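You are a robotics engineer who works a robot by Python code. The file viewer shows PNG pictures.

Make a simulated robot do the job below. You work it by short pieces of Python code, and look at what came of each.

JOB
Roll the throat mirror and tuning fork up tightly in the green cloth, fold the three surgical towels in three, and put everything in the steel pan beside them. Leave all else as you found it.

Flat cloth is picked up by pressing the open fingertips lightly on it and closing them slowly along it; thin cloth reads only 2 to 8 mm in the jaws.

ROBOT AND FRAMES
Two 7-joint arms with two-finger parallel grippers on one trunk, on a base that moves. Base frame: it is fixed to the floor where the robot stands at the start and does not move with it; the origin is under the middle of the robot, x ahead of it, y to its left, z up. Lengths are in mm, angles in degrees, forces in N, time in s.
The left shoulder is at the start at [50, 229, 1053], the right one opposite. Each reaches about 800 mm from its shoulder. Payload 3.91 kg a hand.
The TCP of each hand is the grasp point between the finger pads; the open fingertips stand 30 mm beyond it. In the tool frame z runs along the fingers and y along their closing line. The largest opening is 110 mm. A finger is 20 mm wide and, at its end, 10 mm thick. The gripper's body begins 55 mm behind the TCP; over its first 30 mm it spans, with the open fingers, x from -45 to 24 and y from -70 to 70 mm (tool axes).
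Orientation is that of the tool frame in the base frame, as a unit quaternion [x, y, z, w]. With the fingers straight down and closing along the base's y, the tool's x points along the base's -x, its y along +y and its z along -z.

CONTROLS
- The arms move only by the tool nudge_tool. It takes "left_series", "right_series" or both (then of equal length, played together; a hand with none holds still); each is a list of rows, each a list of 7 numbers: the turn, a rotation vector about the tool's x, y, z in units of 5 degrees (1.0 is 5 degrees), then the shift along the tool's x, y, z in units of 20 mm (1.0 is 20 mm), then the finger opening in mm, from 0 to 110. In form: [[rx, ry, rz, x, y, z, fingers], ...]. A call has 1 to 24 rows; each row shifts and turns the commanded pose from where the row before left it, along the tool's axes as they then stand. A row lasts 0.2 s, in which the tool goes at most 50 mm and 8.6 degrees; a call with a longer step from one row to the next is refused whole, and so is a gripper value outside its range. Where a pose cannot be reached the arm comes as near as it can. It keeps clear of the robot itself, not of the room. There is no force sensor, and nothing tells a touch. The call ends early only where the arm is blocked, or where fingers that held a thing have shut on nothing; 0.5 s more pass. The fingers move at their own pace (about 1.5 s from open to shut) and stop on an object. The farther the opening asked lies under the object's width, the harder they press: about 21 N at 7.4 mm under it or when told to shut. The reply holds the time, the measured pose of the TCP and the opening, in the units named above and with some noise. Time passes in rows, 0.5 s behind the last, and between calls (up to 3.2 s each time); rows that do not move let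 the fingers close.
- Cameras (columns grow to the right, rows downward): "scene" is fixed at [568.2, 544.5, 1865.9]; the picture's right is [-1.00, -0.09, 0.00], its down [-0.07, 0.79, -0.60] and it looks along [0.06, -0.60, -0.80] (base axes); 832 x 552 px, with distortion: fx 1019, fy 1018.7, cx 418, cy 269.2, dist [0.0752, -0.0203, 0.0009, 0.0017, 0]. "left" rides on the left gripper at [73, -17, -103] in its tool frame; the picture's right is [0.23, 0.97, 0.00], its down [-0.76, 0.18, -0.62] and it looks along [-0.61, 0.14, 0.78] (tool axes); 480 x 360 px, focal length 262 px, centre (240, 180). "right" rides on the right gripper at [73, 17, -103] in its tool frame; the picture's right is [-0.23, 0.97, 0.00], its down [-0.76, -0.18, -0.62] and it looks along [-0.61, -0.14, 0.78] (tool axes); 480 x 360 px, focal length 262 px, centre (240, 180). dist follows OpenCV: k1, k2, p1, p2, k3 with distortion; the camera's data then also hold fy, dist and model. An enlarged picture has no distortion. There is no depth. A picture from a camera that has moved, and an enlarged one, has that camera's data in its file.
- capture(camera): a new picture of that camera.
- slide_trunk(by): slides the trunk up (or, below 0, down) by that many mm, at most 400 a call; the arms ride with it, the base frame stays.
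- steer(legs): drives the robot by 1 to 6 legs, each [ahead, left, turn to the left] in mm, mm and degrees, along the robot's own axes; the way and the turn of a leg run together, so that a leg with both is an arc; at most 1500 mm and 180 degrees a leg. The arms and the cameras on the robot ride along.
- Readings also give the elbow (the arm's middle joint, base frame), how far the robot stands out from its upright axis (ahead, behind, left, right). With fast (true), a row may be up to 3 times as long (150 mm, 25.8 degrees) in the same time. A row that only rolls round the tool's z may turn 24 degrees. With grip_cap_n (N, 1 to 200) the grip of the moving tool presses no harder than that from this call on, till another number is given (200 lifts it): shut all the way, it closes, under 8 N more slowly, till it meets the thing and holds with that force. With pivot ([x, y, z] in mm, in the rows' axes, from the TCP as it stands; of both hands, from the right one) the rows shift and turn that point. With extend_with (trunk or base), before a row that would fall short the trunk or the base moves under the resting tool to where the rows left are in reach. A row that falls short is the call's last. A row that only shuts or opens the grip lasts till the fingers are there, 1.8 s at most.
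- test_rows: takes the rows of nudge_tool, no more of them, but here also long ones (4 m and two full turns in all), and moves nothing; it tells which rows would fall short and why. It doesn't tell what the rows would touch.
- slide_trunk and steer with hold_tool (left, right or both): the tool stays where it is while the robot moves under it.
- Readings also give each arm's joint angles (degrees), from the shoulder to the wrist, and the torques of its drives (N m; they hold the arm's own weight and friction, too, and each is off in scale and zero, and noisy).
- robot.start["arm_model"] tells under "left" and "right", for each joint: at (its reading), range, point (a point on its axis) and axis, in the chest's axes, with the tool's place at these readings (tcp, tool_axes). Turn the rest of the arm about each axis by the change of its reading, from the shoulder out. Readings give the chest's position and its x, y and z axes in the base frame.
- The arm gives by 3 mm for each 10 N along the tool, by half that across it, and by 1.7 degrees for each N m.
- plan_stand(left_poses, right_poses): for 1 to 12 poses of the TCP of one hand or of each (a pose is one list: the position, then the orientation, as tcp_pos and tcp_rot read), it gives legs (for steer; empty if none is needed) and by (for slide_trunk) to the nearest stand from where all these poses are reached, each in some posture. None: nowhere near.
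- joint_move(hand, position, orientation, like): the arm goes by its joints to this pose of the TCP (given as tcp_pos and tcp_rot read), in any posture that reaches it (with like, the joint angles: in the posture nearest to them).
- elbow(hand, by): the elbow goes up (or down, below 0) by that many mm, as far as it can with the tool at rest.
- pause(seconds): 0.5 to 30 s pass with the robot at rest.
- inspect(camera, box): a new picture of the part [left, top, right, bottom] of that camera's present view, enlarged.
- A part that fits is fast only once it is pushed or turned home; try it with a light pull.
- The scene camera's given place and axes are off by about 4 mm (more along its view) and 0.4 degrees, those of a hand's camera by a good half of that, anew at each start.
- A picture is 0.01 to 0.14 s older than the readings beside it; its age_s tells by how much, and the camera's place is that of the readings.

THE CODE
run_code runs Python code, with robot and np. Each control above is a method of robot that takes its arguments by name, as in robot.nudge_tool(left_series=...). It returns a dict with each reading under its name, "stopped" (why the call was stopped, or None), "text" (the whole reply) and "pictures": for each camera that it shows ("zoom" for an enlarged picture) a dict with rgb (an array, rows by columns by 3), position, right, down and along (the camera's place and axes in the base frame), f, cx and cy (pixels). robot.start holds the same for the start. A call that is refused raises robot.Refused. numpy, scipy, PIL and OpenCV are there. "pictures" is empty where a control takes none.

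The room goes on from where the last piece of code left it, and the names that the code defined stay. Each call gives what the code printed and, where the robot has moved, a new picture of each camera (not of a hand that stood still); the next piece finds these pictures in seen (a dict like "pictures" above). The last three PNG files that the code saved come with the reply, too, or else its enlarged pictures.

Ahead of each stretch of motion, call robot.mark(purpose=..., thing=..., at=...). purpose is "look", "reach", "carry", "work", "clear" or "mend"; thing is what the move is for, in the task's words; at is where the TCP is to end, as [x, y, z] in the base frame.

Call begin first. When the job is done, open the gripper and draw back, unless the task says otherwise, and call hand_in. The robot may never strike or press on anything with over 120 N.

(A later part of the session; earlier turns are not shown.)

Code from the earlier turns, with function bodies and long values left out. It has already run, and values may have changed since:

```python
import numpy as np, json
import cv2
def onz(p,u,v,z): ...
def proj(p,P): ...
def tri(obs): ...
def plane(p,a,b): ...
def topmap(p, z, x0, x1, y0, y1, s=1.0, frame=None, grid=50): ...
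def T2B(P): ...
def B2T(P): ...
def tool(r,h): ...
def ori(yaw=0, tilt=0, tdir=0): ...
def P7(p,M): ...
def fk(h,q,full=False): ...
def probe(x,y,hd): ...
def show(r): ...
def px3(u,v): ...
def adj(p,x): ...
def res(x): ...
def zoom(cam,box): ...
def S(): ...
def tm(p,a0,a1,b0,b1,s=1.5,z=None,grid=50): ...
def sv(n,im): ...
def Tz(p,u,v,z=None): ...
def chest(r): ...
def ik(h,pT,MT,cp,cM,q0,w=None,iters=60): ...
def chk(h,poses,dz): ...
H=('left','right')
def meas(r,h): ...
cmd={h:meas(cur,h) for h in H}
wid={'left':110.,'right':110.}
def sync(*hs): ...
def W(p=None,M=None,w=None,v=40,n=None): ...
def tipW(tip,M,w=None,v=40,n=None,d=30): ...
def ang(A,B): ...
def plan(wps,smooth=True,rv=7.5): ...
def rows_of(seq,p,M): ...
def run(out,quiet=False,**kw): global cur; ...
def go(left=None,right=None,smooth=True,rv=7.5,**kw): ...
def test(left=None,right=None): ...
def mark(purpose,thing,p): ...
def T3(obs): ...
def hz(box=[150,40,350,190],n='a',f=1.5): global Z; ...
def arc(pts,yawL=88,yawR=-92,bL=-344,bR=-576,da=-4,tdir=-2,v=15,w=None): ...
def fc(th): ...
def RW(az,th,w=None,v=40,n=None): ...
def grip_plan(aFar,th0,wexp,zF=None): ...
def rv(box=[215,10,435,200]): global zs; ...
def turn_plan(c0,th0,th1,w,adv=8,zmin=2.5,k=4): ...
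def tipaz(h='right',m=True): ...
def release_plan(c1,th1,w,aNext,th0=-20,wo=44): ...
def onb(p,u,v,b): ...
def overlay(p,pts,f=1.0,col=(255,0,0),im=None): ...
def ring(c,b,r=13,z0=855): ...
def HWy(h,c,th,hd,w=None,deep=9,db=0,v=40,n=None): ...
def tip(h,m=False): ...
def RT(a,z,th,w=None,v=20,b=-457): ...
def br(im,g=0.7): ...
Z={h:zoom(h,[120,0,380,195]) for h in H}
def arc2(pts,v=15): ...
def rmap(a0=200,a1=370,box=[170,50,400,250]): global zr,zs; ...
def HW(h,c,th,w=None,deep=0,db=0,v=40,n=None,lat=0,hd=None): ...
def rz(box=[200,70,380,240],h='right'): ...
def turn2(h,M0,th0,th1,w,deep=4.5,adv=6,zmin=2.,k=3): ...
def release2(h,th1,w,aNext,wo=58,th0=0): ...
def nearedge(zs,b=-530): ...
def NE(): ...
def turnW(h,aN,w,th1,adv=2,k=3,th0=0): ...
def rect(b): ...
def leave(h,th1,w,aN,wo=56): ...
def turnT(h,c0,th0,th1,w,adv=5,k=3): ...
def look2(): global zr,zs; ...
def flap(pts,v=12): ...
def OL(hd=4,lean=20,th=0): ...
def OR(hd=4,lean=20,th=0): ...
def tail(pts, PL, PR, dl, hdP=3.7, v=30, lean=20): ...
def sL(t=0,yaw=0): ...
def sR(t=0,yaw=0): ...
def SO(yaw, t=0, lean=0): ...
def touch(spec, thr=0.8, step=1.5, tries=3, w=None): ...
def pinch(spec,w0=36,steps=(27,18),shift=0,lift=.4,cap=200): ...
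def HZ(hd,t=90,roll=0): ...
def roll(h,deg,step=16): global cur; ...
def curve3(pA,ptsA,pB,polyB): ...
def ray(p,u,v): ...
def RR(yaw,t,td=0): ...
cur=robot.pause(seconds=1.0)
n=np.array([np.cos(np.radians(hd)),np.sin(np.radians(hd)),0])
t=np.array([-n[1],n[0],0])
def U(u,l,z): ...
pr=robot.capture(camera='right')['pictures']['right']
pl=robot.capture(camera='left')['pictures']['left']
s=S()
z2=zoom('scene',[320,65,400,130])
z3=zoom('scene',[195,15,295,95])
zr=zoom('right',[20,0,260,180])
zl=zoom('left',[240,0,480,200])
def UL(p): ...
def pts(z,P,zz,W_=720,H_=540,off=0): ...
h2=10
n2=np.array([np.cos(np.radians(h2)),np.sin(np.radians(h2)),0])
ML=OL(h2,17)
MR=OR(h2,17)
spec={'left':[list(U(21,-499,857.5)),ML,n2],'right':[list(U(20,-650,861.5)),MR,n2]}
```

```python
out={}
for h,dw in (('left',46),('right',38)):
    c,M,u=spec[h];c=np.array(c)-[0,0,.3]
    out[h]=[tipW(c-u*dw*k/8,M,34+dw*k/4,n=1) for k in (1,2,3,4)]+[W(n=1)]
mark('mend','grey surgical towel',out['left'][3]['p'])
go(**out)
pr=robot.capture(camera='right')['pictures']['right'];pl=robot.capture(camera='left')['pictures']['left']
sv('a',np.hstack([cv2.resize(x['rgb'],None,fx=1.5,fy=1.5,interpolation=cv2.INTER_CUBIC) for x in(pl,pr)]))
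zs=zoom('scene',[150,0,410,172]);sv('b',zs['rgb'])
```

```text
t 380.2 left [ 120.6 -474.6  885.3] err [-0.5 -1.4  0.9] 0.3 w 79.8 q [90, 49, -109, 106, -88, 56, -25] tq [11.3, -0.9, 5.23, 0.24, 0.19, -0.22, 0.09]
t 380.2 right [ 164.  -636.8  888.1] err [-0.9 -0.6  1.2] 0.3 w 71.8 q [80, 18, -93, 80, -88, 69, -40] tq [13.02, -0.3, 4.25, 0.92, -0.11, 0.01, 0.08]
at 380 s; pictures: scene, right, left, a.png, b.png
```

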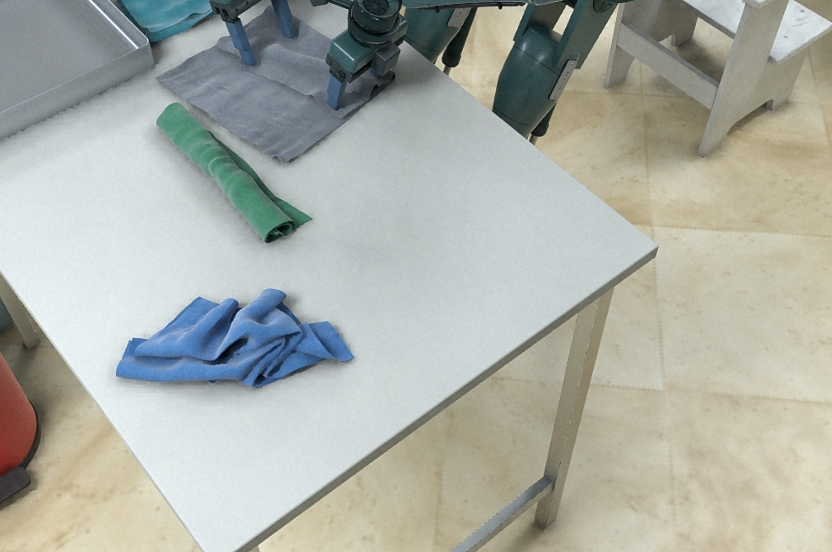

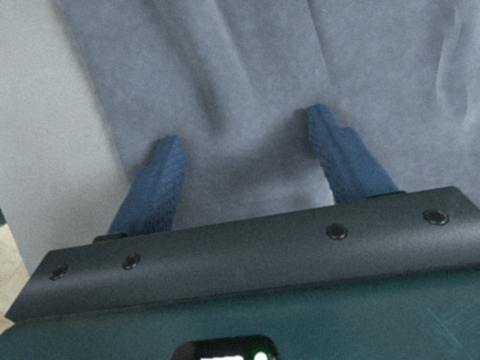

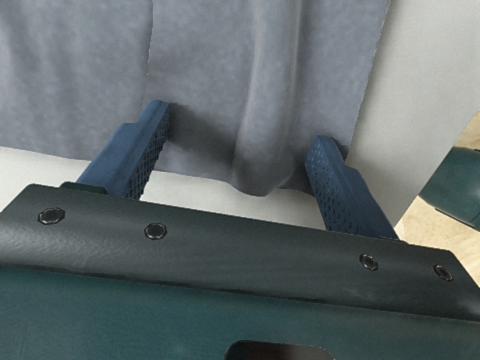

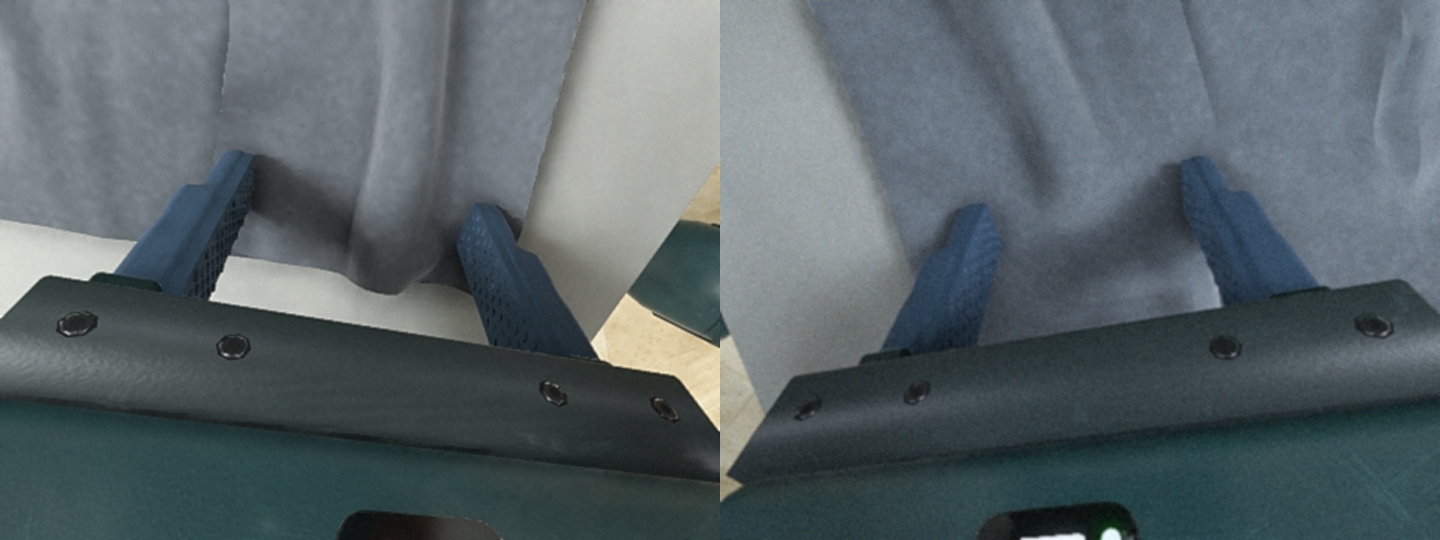

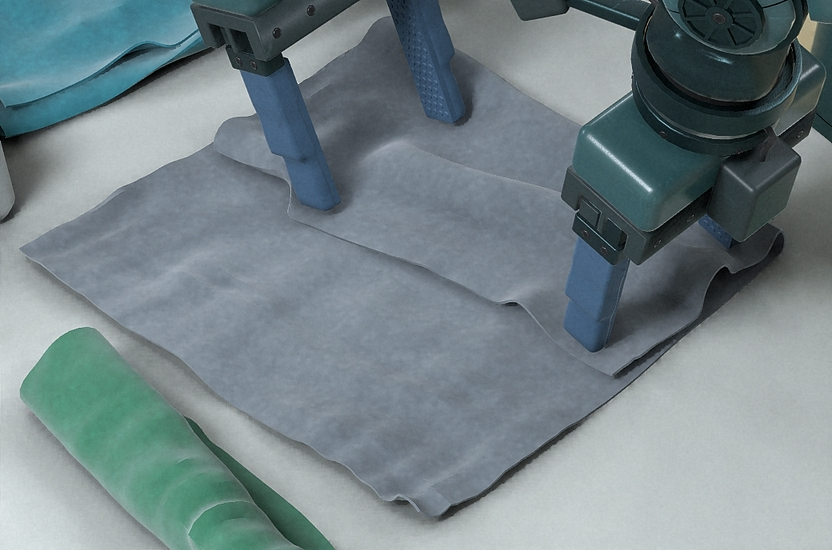

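```python
out={}
for h,dw0,dw in (('left',46,14),('right',38,6)):
    c,M,u=spec[h];c=np.array(c)-[0,0,.3]
    out[h]=[tipW(c-u*(dw0+dw*k/2)/2,M,34+dw0+dw*k/2,n=1) for k in (1,2)]+[W(n=1)]
h2=9.3;n2=np.array([np.cos(np.radians(h2)),np.sin(np.radians(h2)),0]);t2=np.array([-n2[1],n2[0],0])
ML=OL(h2,10);MR=OR(h2,10)
cL=U(145,-500,853);cR=U(126,-716,857)
out['left']+=[tipW(tip('left')+[-5,0,26],OL(10,16),None,v=14),tipW(U(80,-499,892),OL(h2,12),38,v=30),tipW(cL+[0,0,16],ML,38,v=25)]
out['right']+=[tipW(tip('right')+[0,0,26],OR(10,16),None,v=14),tipW(U(75,-690,895),OR(h2,12),38,v=30),tipW(cR+[0,0,16],MR,38,v=25)]
mark('reach','grey surgical towel',cL-30*ML[:,2])
go(**out)
hz([140,20,360,185])
zs=zoom('scene',[150,0,410,172]);sv('b',zs['rgb'])
```

```text
t 383.5 left [ 264.  -443.4  898.9] err [-0.7 -0.7  0.4] 0.2 w 37.7 q [88, 31, -103, 64, -77, 70, -50] tq [16.78, -0.46, 5.93, -0.83, 0.19, -0.18, 0.1]
t 383.5 right [ 300.8 -667.5  902.4] err [-1.3 -0.7 -0.1] 0.3 w 37.8 q [82, -10, -90, 12, -83, 81, -79] tq [16.75, -0.61, 0.86, 0.3, -0.01, 0.06, 0.1]
at 384 s; pictures: scene, right, left, a.png, b.png
```

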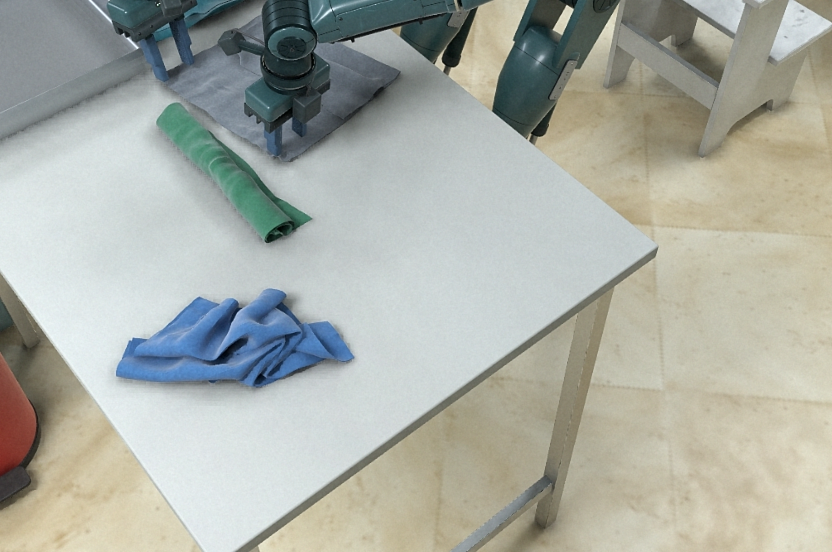

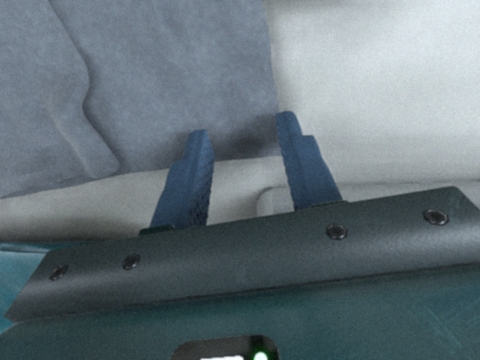

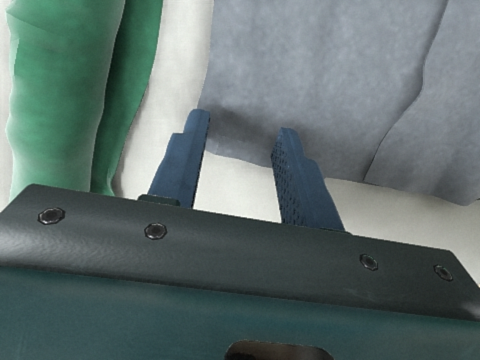

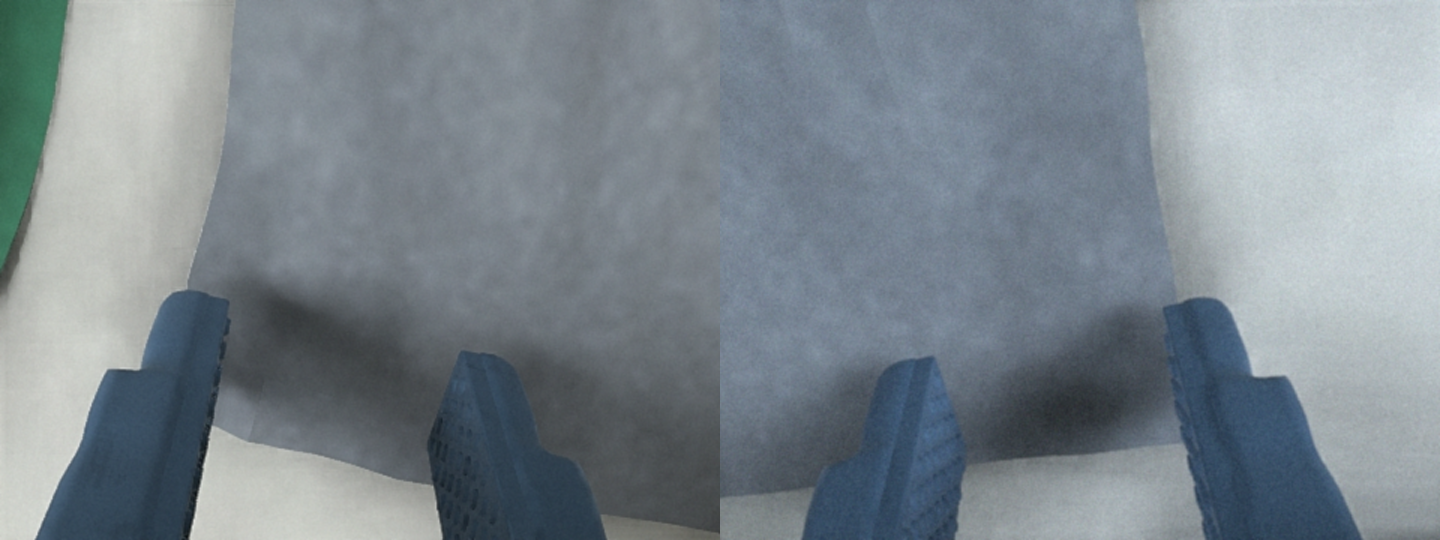

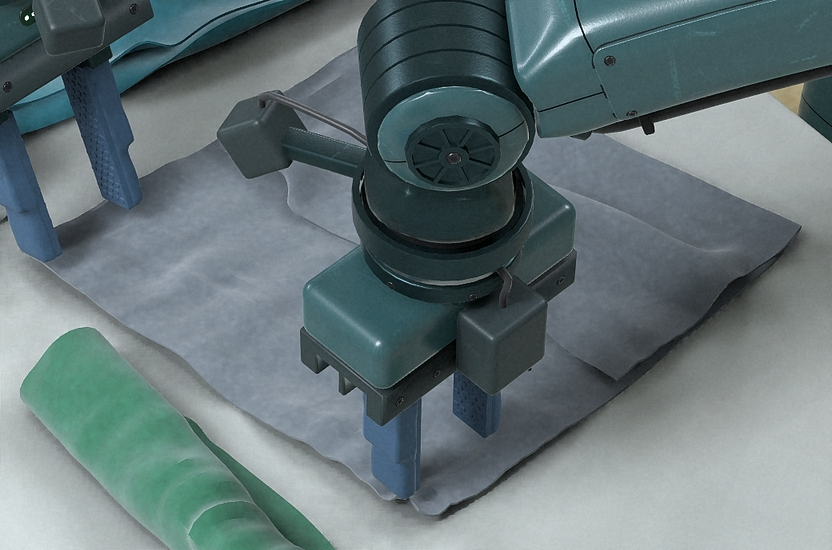

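```python
def V2(p): return (round(float(p@n2),1),round(float(p@t2),1))
def P2(z,P,zz,off=0): return [V2(Tz(z,(u-off)/1.5,v/1.5,zz)) for u,v in P]
print('L far',P2(Z['left'],[(234,5),(225,150),(205,225),(190,285)],855),'side',P2(Z['left'],[(215,426),(250,441),(400,478),(700,528)],855),'tip',V2(tip('left',1)))
print('R far',P2(Z['right'],[(1138,5),(1152,150),(1175,295)],857.5,720),'side',P2(Z['right'],[(1175,443),(970,463),(725,497)],857.5,720),'tip',V2(tip('right',1)))
print('scene',[V2(Tz(zs,u,v,858)) for u,v in [(438,516),(615,379),(801,226),(660,163),(290,215),(220,142)]])
test([tipW(cL-[0,0,2],ML)],[tipW(cR-[0,0,2],MR)])
print(cur['trunk travel left (down, up)'],cur['chest position'],B2T(cur['right_elbow']))
```

```text
L far [(215.9, -538.9), (213.8, -517.7), (215.2, -505.0), (216.2, -494.1)] side [(207.3, -467.9), (200.0, -466.1), (168.4, -464.3), (101.6, -465.9)] tip (188.9, -485.5)
R far [(214.8, -646.8), (213.4, -668.2), (213.5, -693.4)] side [(209.0, -722.6), (167.5, -718.3), (114.6, -715.2)] tip (189.1, -702.2)
scene [(204.9, -463.7), (95.6, -463.6), (-32.8, -467.5), (-22.8, -546.2), (114.6, -650.7), (100.8, -713.0)]
right hand would fall short: row 1 (row 1: the arm is stretched; short by 17.0 mm and 0.0 degrees; the last pose is in reach with the trunk moved by -50.0 mm; with extend_with the robot looks for a place from which the rows are in reach)
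[-384.0, 119.0] [553.4, -978.4, 1166.4] [  21.28391411 -792.03030561 1127.        ]
at 384 s; pictures: scene
```

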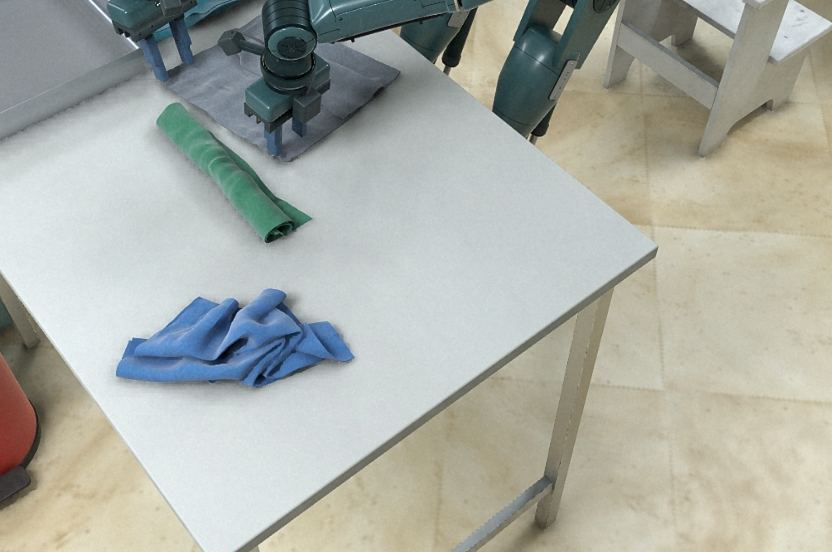

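```python
cL=cL-1*n2;cR=cR-2.5*n2
mark('reach','grey surgical towel',cL-30*ML[:,2])
cur=robot.steer(legs=[[65,0,0]],hold_tool='both');show(cur);sync()
spec={'left':[[cL[0],cL[1],852.5],ML,n2],'right':[[cR[0],cR[1],855.5],MR,n2]}
ok=touch(spec,thr=1.5,w=38)
hz([140,20,360,185])
```

```text
t 386.3 stopped None
left [ 264.3 -443.1  898.9] z-axis [ 0.03 -0.17 -0.98] x-axis [ 0.16 -0.97  0.17] w 37.7 q [92.6, 40.9, -108.2, 85.7, -80.1, 65.7, -38.5]
right [ 301.4 -667.   902.5] z-axis [-0.02  0.17 -0.98] x-axis [-0.16  0.97  0.17] w 37.8 q [84.1, 10.9, -94.4, 59.3, -84.3, 75.9, -52.7]
base [-261.8 -636.8] 44.5 chest z 1164.1
give {'left': np.float64(2.4), 'right': np.float64(3.0)} {'left': 852.5, 'right': 855.5}
at 387 s; pictures: scene, right, left, a.png
```

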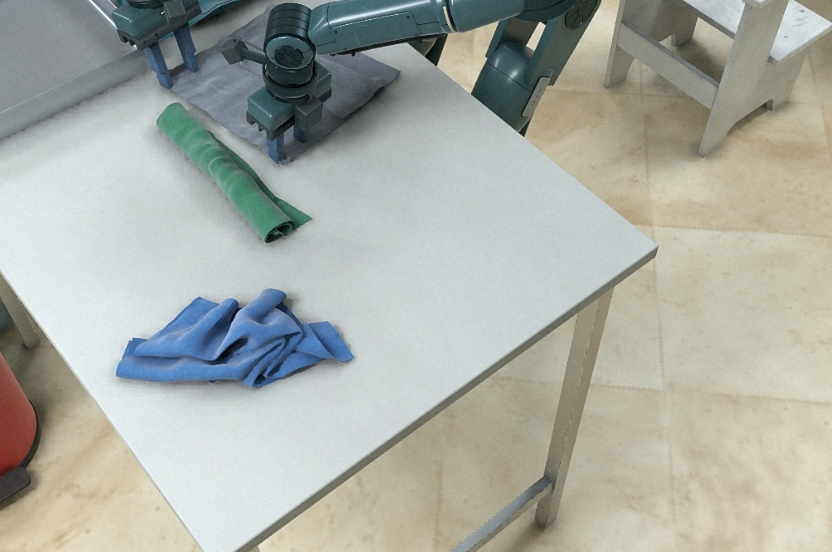

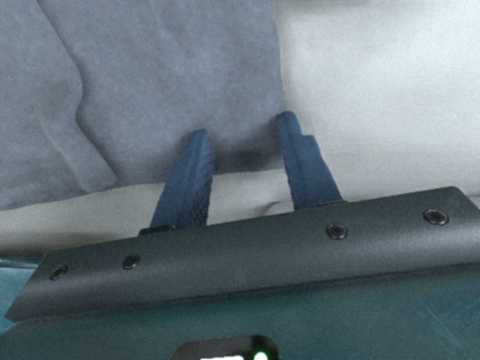

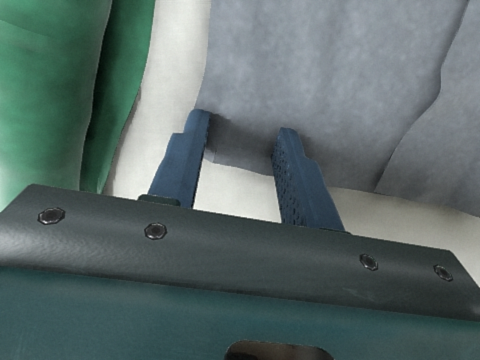

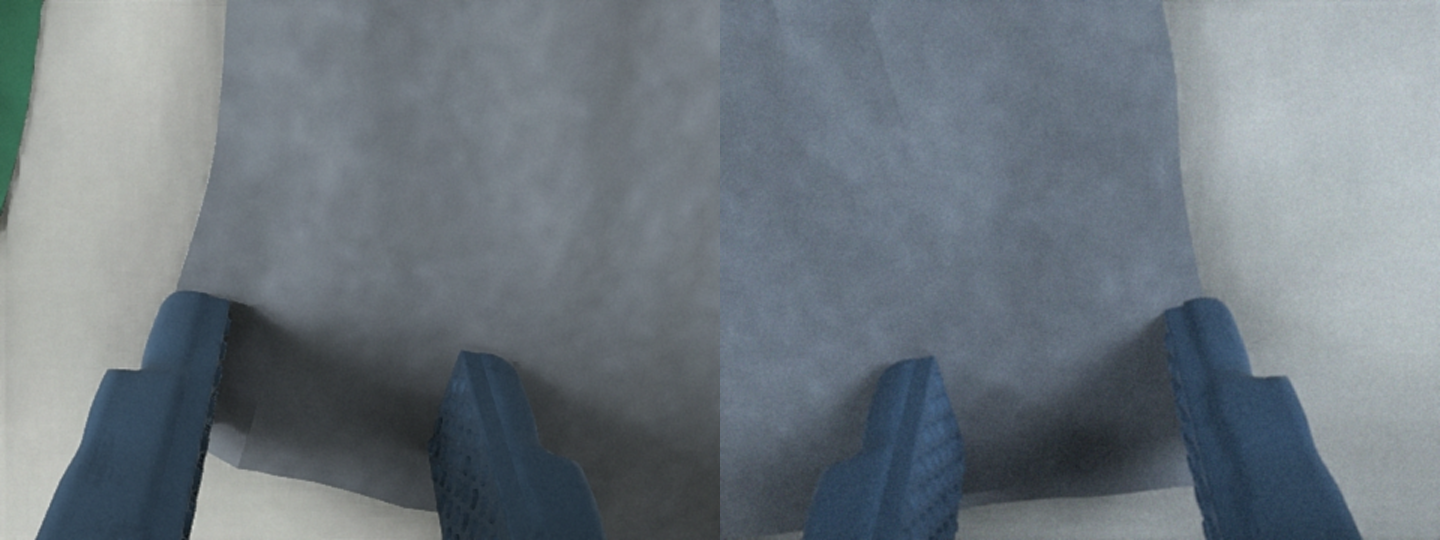

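```python
mark('reach','grey surgical towel',cmd['left'][0])
pinch(spec,w0=38,steps=(28,18),shift=0,lift=1.0)
hz([140,20,360,185])
zs=zoom('scene',[150,0,410,172]);sv('b',zs['rgb'])
```

```text
t 388.8 left [ 264.  -443.5  884.6] err [ 0.3 -0.7  1.6] 0.2 w 2.9 q [91, 40, -109, 85, -81, 64, -38] tq [13.34, -0.44, 5.39, -0.26, 0.09, -0.15, 0.12]
t 388.8 right [ 299.5 -666.4  888. ] err [-0.2  0.7  2. ] 0.2 w 2.9 q [83, 11, -95, 59, -85, 75, -53] tq [13.62, 0.08, 3.33, -0.3, -0.34, -0.07, 0.07]
at 389 s; pictures: scene, right, left, a.png, b.png
```

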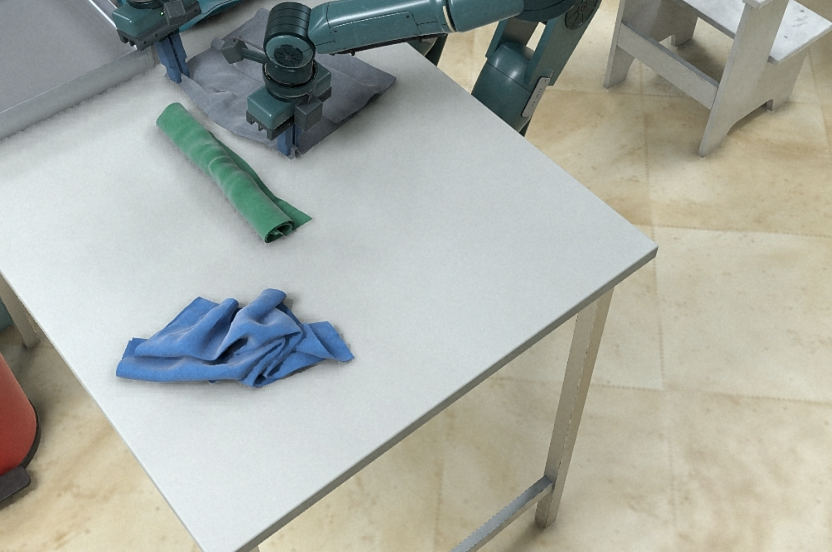

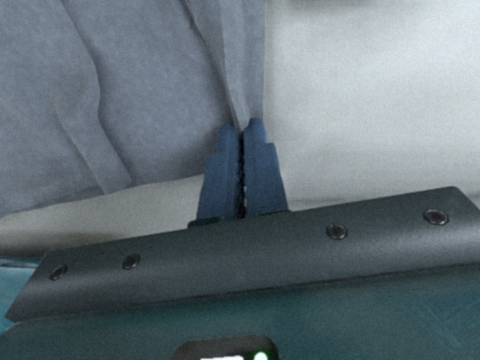

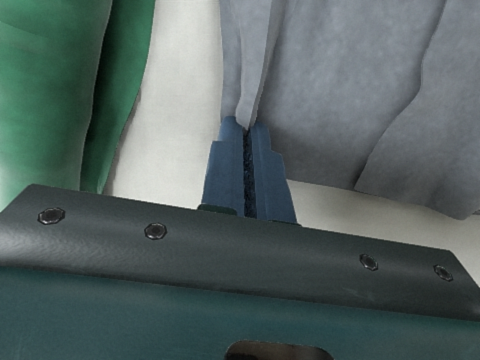

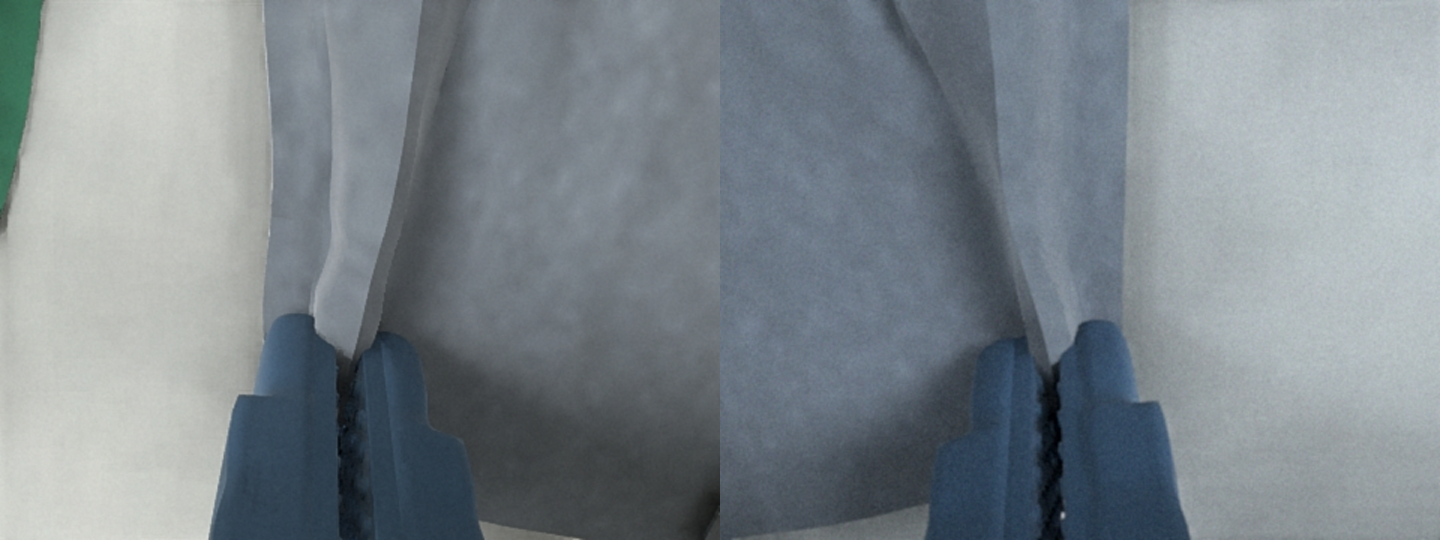

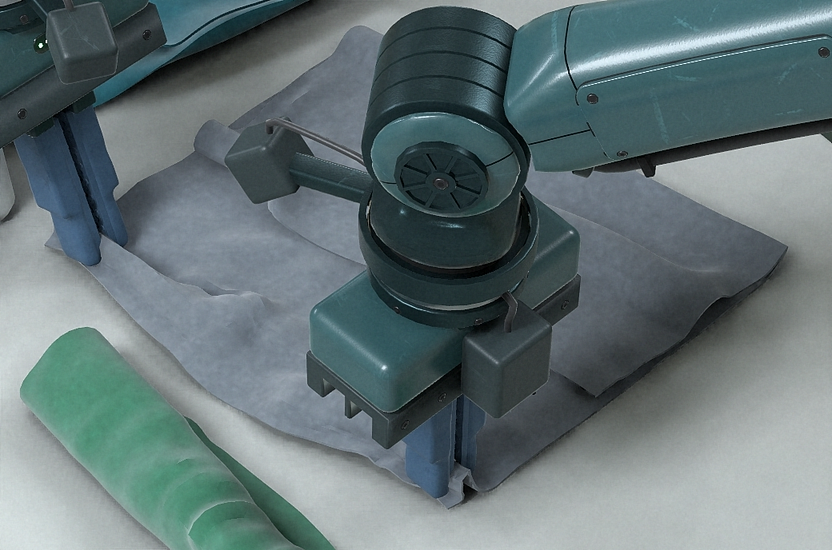

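```python
print('scene',[V2(Tz(zs,u,v,859)) for u,v in [(787,245),(640,172),(362,27),(595,397),(270,210),(195,150),(462,503),(47,245)]])
print(V2(tip('left',1)),V2(tip('right',1)))
def V(u,l,z): return n2*u+t2*l+np.array([0,0,z])
```

```text
scene [(-18.1, -463.1), (-11.2, -548.1), (-1.1, -722.8), (110.2, -461.7), (118.9, -659.2), (113.0, -716.7), (193.5, -460.6), (201.4, -718.8)]
(189.0, -485.6) (187.9, -700.8)
at 389 s; pictures: none, as the robot has not moved
```

```python
arc=[(0.10,26,0),(0.28,52,2),(0.5,63,6),(0.73,55,11),(0.91,35,16),(1.0,19,20)]
uL0,lL=V2(tip('left'));uR0,lR=V2(tip('right'))
Lw=[tipW(V(uL0+(40-uL0)*f,lL,853+z),OL(h2,10,th),v=18) for f,z,th in arc]
Rw=[tipW(V(uR0+(51-uR0)*f,lR,856+z),OR(h2,10,th),v=18) for f,z,th in arc]
test(Lw,Rw)
mark('work','grey surgical towel',Lw[-1]['p'])
go(left=Lw,right=Rw)
hz([120,0,400,210])
zs=zoom('scene',[180,0,440,172]);sv('b',zs['rgb'])
```

```text
every row is in reach
t 392.4 left [ 107.  -468.2  899.2] err [-0.   0.3 -0.6] 0.3 w 2.7 q [95, 55, -117, 136, -127, 64, 9] tq [9.94, -0.7, 5.2, 0.73, -0.27, -0.27, 0.08]
t 392.4 right [ 155.  -691.1  902.6] err [ 0.4 -0.2 -0.2] 0.3 w 2.7 q [86, 34, -102, 118, -118, 65, -10] tq [11.03, 0.47, 4.97, 0.59, -0.44, -0.19, 0.0]
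at 392 s; pictures: scene, right, left, a.png, b.png
```

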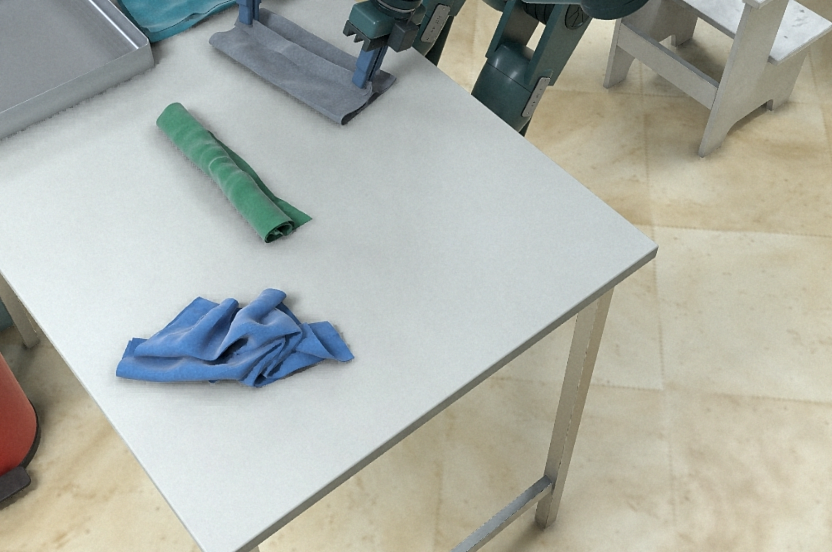

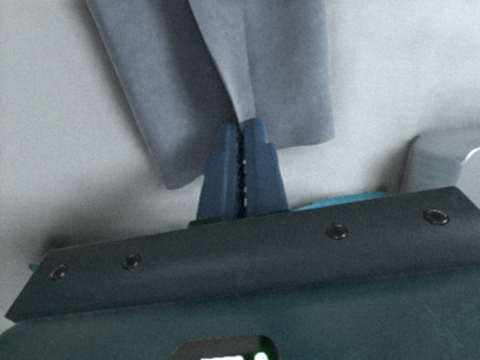

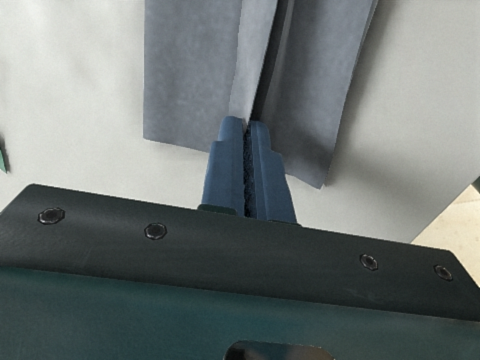

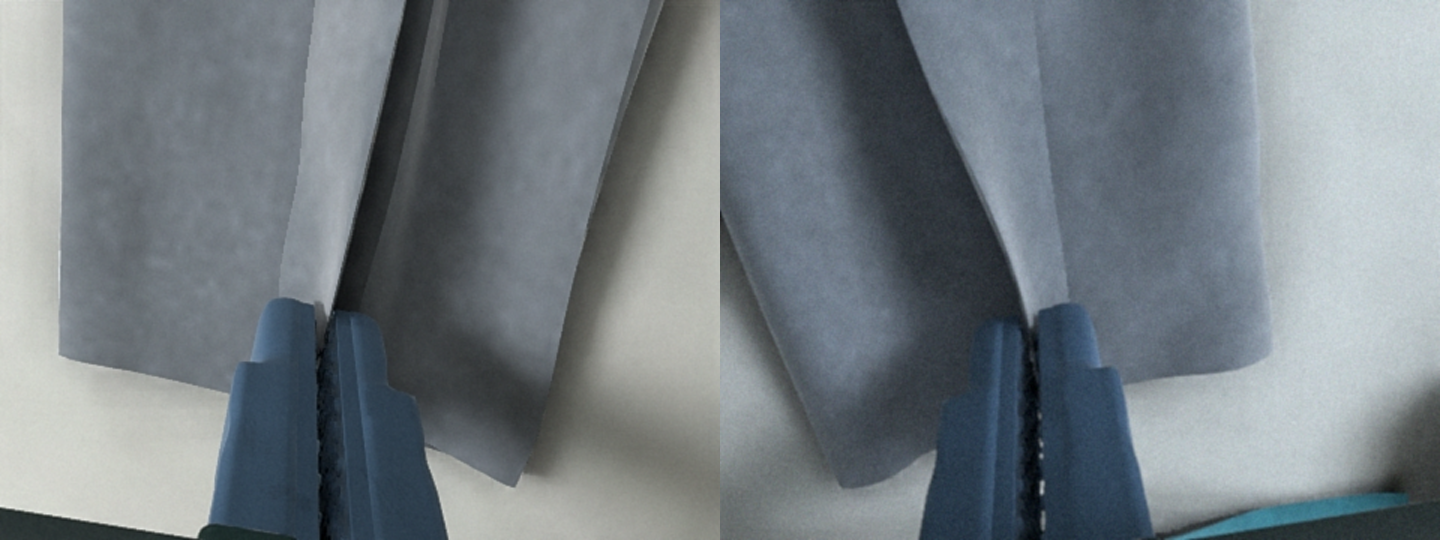

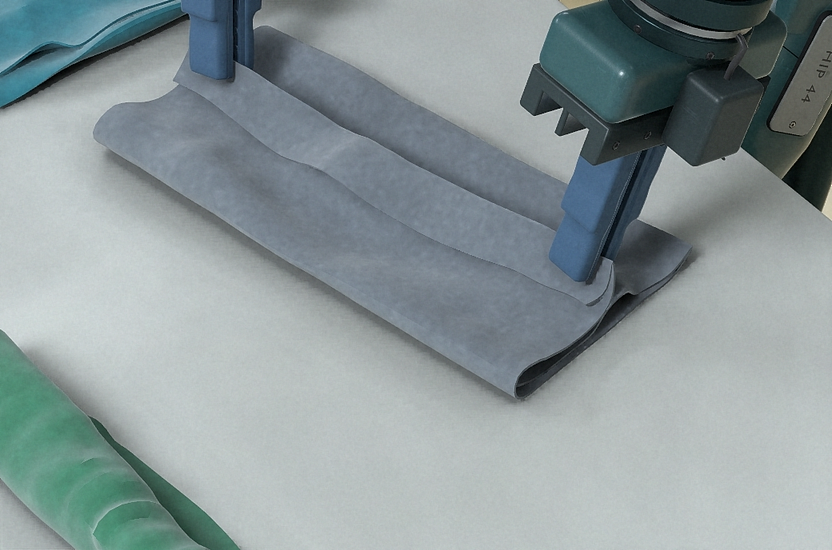

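```python
print('folds',[V2(Tz(zs,u,v,861)) for u,v in [(517,388),(95,135),(692,246),(262,27)]],'hem',[V2(Tz(zs,u,v,867)) for u,v in [(590,305),(450,248),(320,165),(176,80)]])
ML=OL(h2,10);MR=OR(h2,10)
mark('work','grey surgical towel',V(66,lL,912))
go(left=[tipW(V(38,lL,872),OL(h2,10,18),20,n=2),tipW(V(38,lL,888),OL(h2,10,10),20,v=12),tipW(V(62,lL-4,886),ML,20,v=14)],
   right=[tipW(V(49,lR,875),OR(h2,10,18),20,n=2),tipW(V(49,lR,891),OR(h2,10,10),20,v=12),tipW(V(73,lR+4,889),MR,20,v=14)])
hz([120,0,400,210])
zs=zoom('scene',[180,0,440,172]);sv('b',zs['rgb'])
```

```text
folds [(102.5, -458.1), (108.4, -724.3), (-16.3, -460.8), (1.7, -722.5)] hem [(47.3, -465.0), (60.9, -538.3), (59.2, -623.4), (60.7, -718.7)]
t 394.4 left [ 139.1 -467.   916.3] err [-0.2  0.2  0.8] 0.3 w 19.8 q [98, 52, -112, 118, -90, 64, -16] tq [11.18, -1.1, 5.75, 0.4, -0.08, -0.36, 0.15]
t 394.4 right [ 185.2 -682.4  919.2] err [-0.4 -0.7  0.7] 0.1 w 19.8 q [87, 26, -97, 97, -88, 74, -30] tq [13.0, 0.37, 5.27, 0.48, -0.18, -0.15, 0.13]
at 394 s; pictures: scene, right, left, a.png, b.png
```

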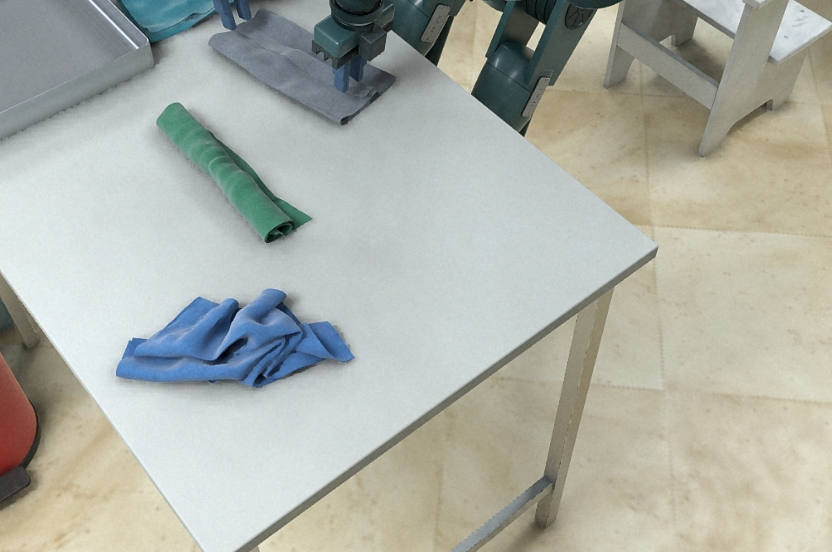

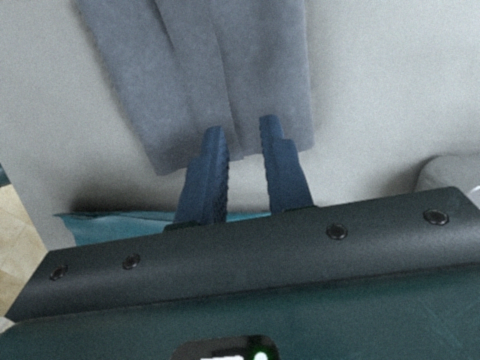

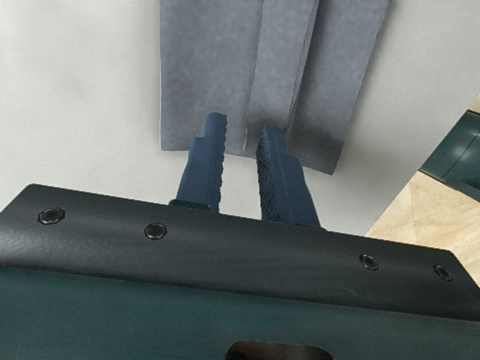

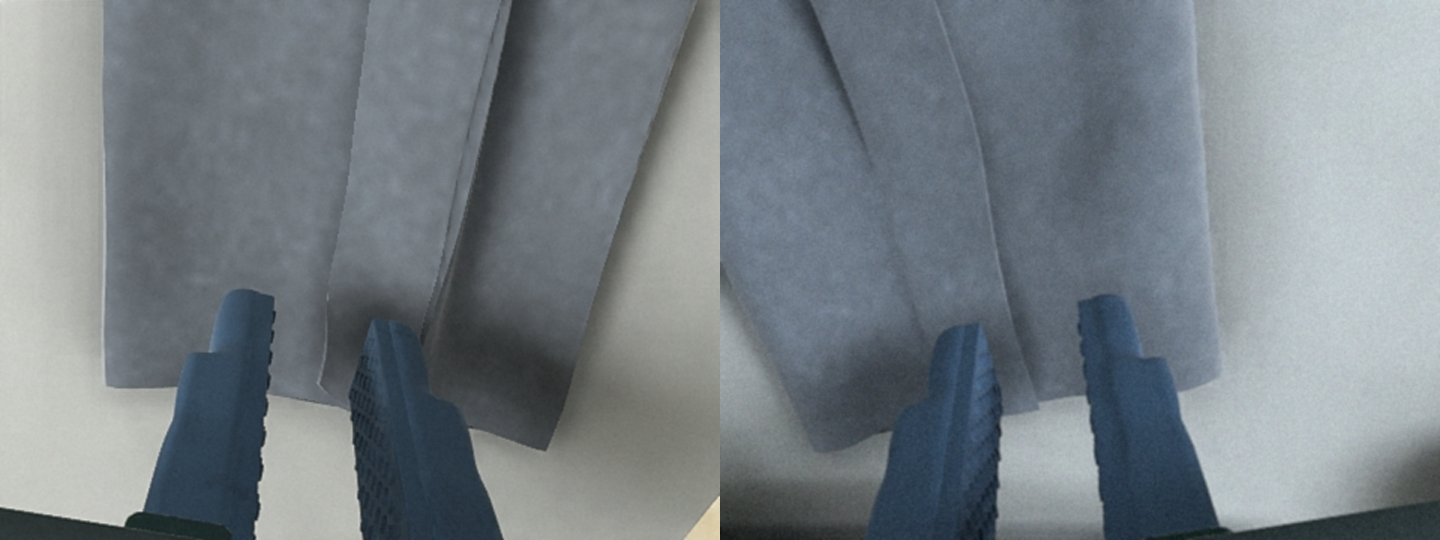

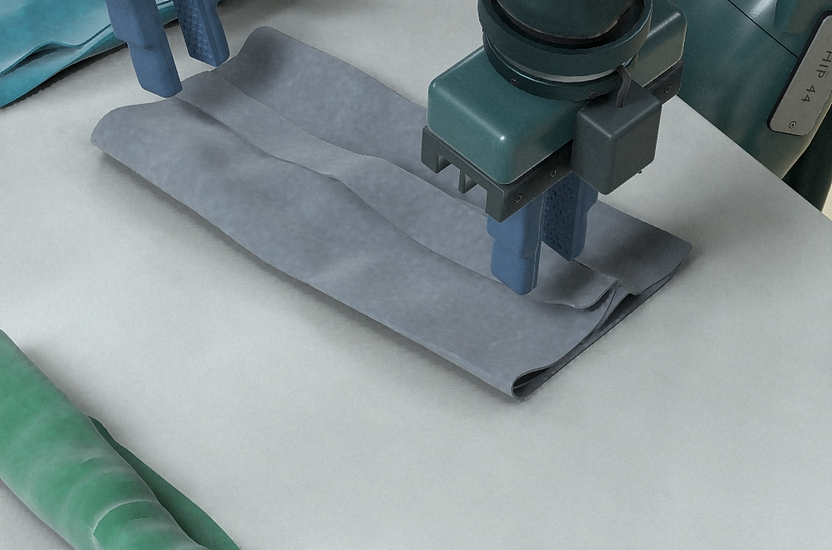

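```python
print('L edge',P2(Z['left'],[(370,5),(348,170),(329,295),(320,380)],866),'crest',P2(Z['left'],[(512,5),(465,190),(432,340)],868),'far',P2(Z['left'],[(103,100),(105,385)],861),'near',P2(Z['left'],[(690,10),(546,449)],858),'tip',V2(tip('left',1)))
print('R edge',P2(Z['right'],[(935,5),(980,150),(1005,290),(1037,408)],867,720),'crest',P2(Z['right'],[(812,5),(865,145),(900,270),(925,350)],868,720),'far',P2(Z['right'],[(1197,100),(1220,375)],864,720),'near',P2(Z['right'],[(722,265),(818,450)],862,720),'tip',V2(tip('right',1)))
```

```text
L edge [(64.0, -557.1), (60.7, -526.1), (58.3, -497.6), (55.4, -475.5)] crest [(36.0, -563.4), (33.9, -527.9), (30.4, -492.5)] far [(116.5, -527.8), (110.6, -460.4)] near [(-5.2, -572.9), (-15.7, -465.1)] tip (61.9, -488.7)
R edge [(67.0, -626.2), (69.1, -654.5), (67.0, -686.3), (67.8, -719.1)] crest [(42.3, -620.5), (44.2, -647.7), (43.2, -675.9), (43.2, -696.7)] far [(117.9, -655.6), (116.9, -721.0)] near [(-2.7, -665.9), (1.7, -721.2)] tip (72.4, -698.1)
at 394 s; pictures: none, as the robot has not moved
```

```python
spec={'left':[list(V(66,-496,859.5)),OL(h2,10,-2.5),n2],'right':[list(V(75.5,-689,862.5)),OR(h2,10,-2.5),n2]}
mark('work','grey surgical towel',V(38,-492,889))
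touch(spec,thr=.9,w=20)
out={}
for h,dw,O_ in (('left',56,OL),('right',50,OR)):
    c,M,u=spec[h];c=np.array(c)
    out[h]=[tipW(c-u*dw*k/10-[0,0,.25*k],O_(h2,10,-2.5*(1-k/5)**1.5),20+dw*k/5,n=1) for k in (1,2,3,4,5)]+[W(n=1)]
go(**out)
hz([80,0,420,255])
zs=zoom('scene',[180,0,440,172]);sv('b',zs['rgb'])
```

```text
give {'left': np.float64(-0.0), 'right': np.float64(0.2)} {'left': np.float64(859.5), 'right': np.float64(862.5)}
give {'left': np.float64(0.7), 'right': np.float64(1.2)} {'left': np.float64(858.0), 'right': np.float64(861.0)}
give {'left': np.float64(0.4), 'right': np.float64(0.9)} {'left': np.float64(857.0), 'right': np.float64(861.0)}
give {'left': np.float64(0.9), 'right': np.float64(1.4)} {'left': np.float64(856.0), 'right': np.float64(860.0)}
t 398.6 left [ 116.5 -478.1  885. ] err [-0.3  0.1  0.7] 0.3 w 75.8 q [95, 50, -115, 121, -97, 60, -9] tq [9.77, -0.89, 4.51, 0.73, 0.15, -0.17, 0.11]
t 398.6 right [ 161.9 -677.4  889.7] err [-0.1 -0.5  1.4] 0.2 w 69.9 q [84, 26, -99, 101, -93, 70, -26] tq [11.73, 0.34, 4.27, 0.83, -0.04, 0.08, 0.11]
at 399 s; pictures: scene, right, left, a.png, b.png
```

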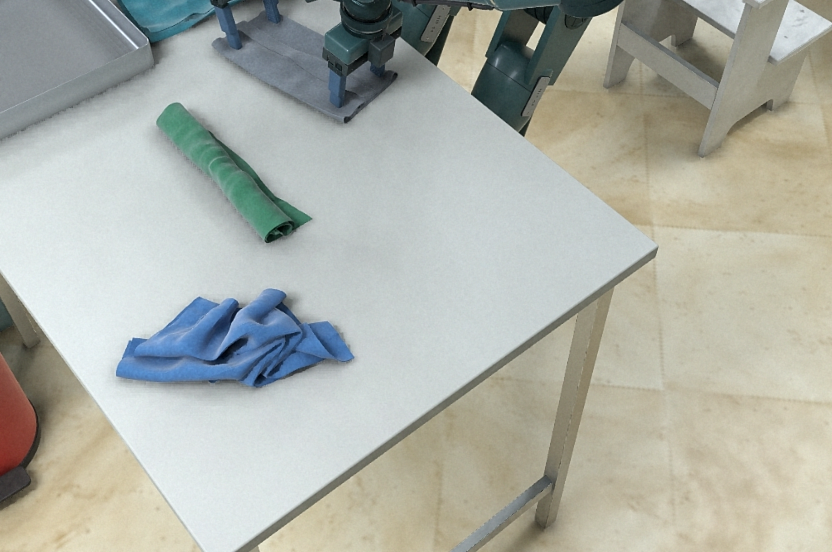

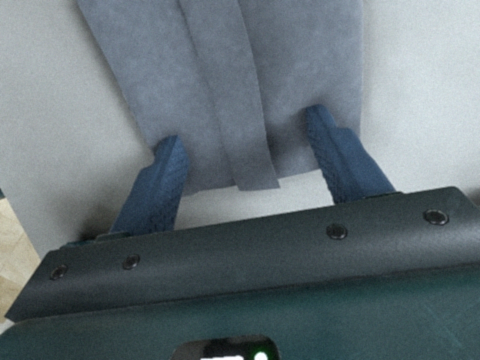

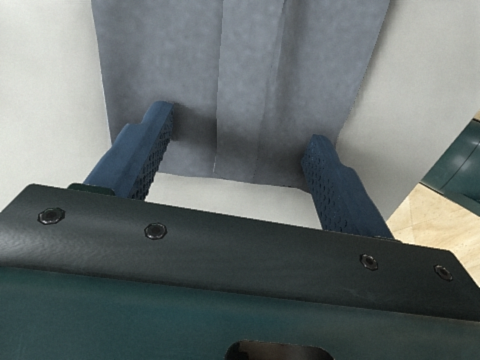

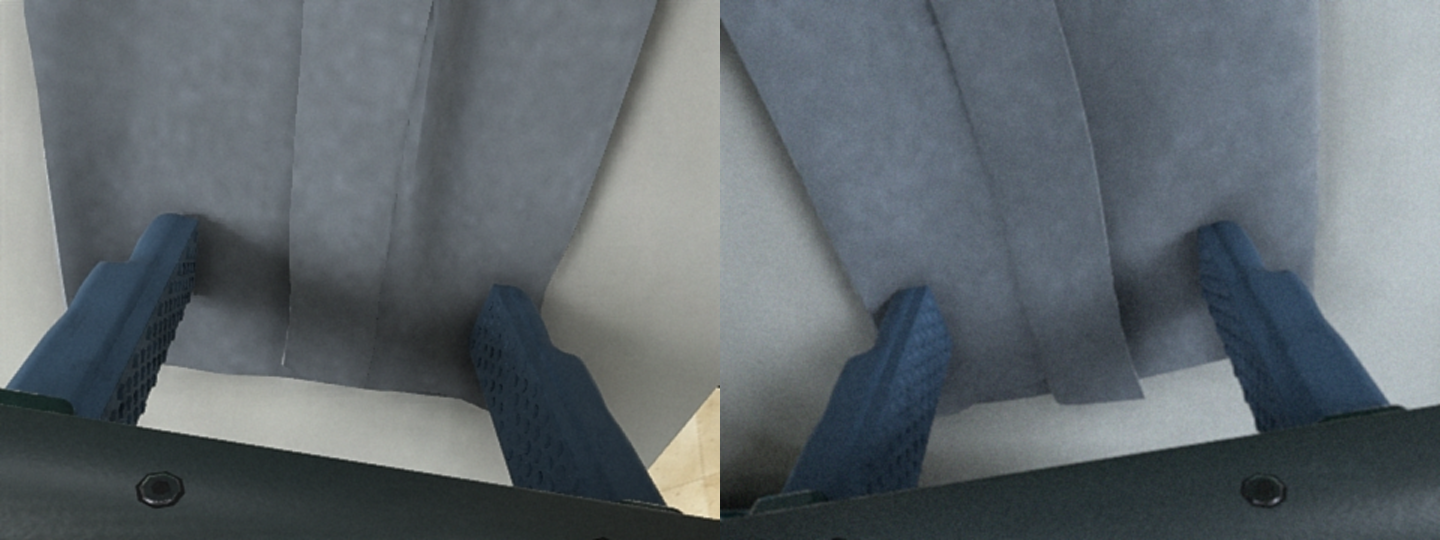

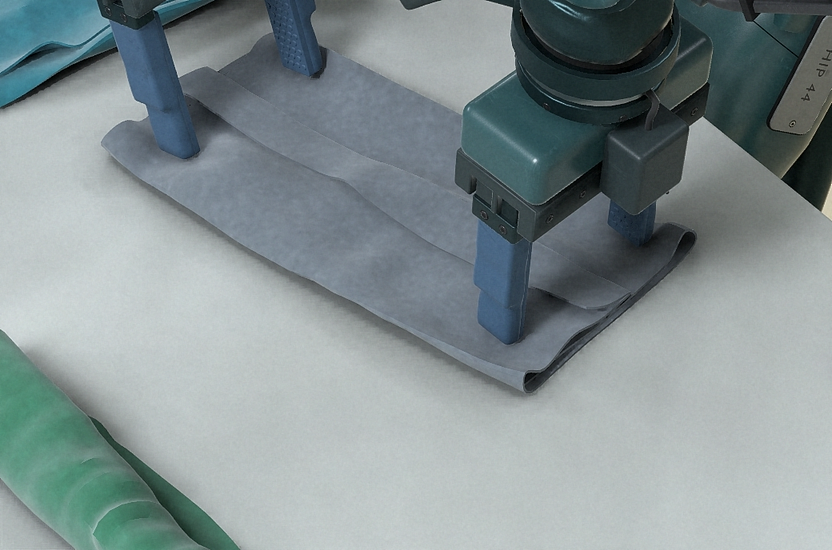

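```python
base0={h:(tip(h).copy(),wid[h]) for h in H}
def hook(ws,up={'left':1.0,'right':1.5},dz=1.8):
    out={}
    for h,O_ in (('left',OL),('right',OR)):
        c,w0=base0[h]
        out[h]=[tipW(c-n2*(w0-w)/2+[0,0,up[h]],O_(h2,10,np.degrees(np.arcsin(dz/(w+10)))),w,n=1) for w in ws[h]]+[W(n=1)]
    return out
o=hook({'left':[76,66,56,46,38],'right':[70,61,52,43,35]})
mark('work','grey surgical towel',o['left'][-2]['p'])
go(**o)
hz([120,20,380,215])
zs=zoom('scene',[180,0,440,172]);sv('b',zs['rgb'])
```

```text
t 400.2 left [  96.2 -481.1  884.8] err [-0.8  0.3 -0.5] 0.2 w 37.6 q [95, 52, -115, 127, -102, 61, -4] tq [9.71, -1.59, 5.07, 0.36, -0.08, -0.29, 0.07]
t 400.2 right [ 143.7 -680.7  890. ] err [ 0.1 -0.7  0.2] 0.3 w 33.9 q [86, 28, -101, 107, -96, 68, -21] tq [11.88, -0.84, 5.32, 0.45, -0.11, -0.06, 0.06]
at 400 s; pictures: scene, right, left, a.png, b.png
```

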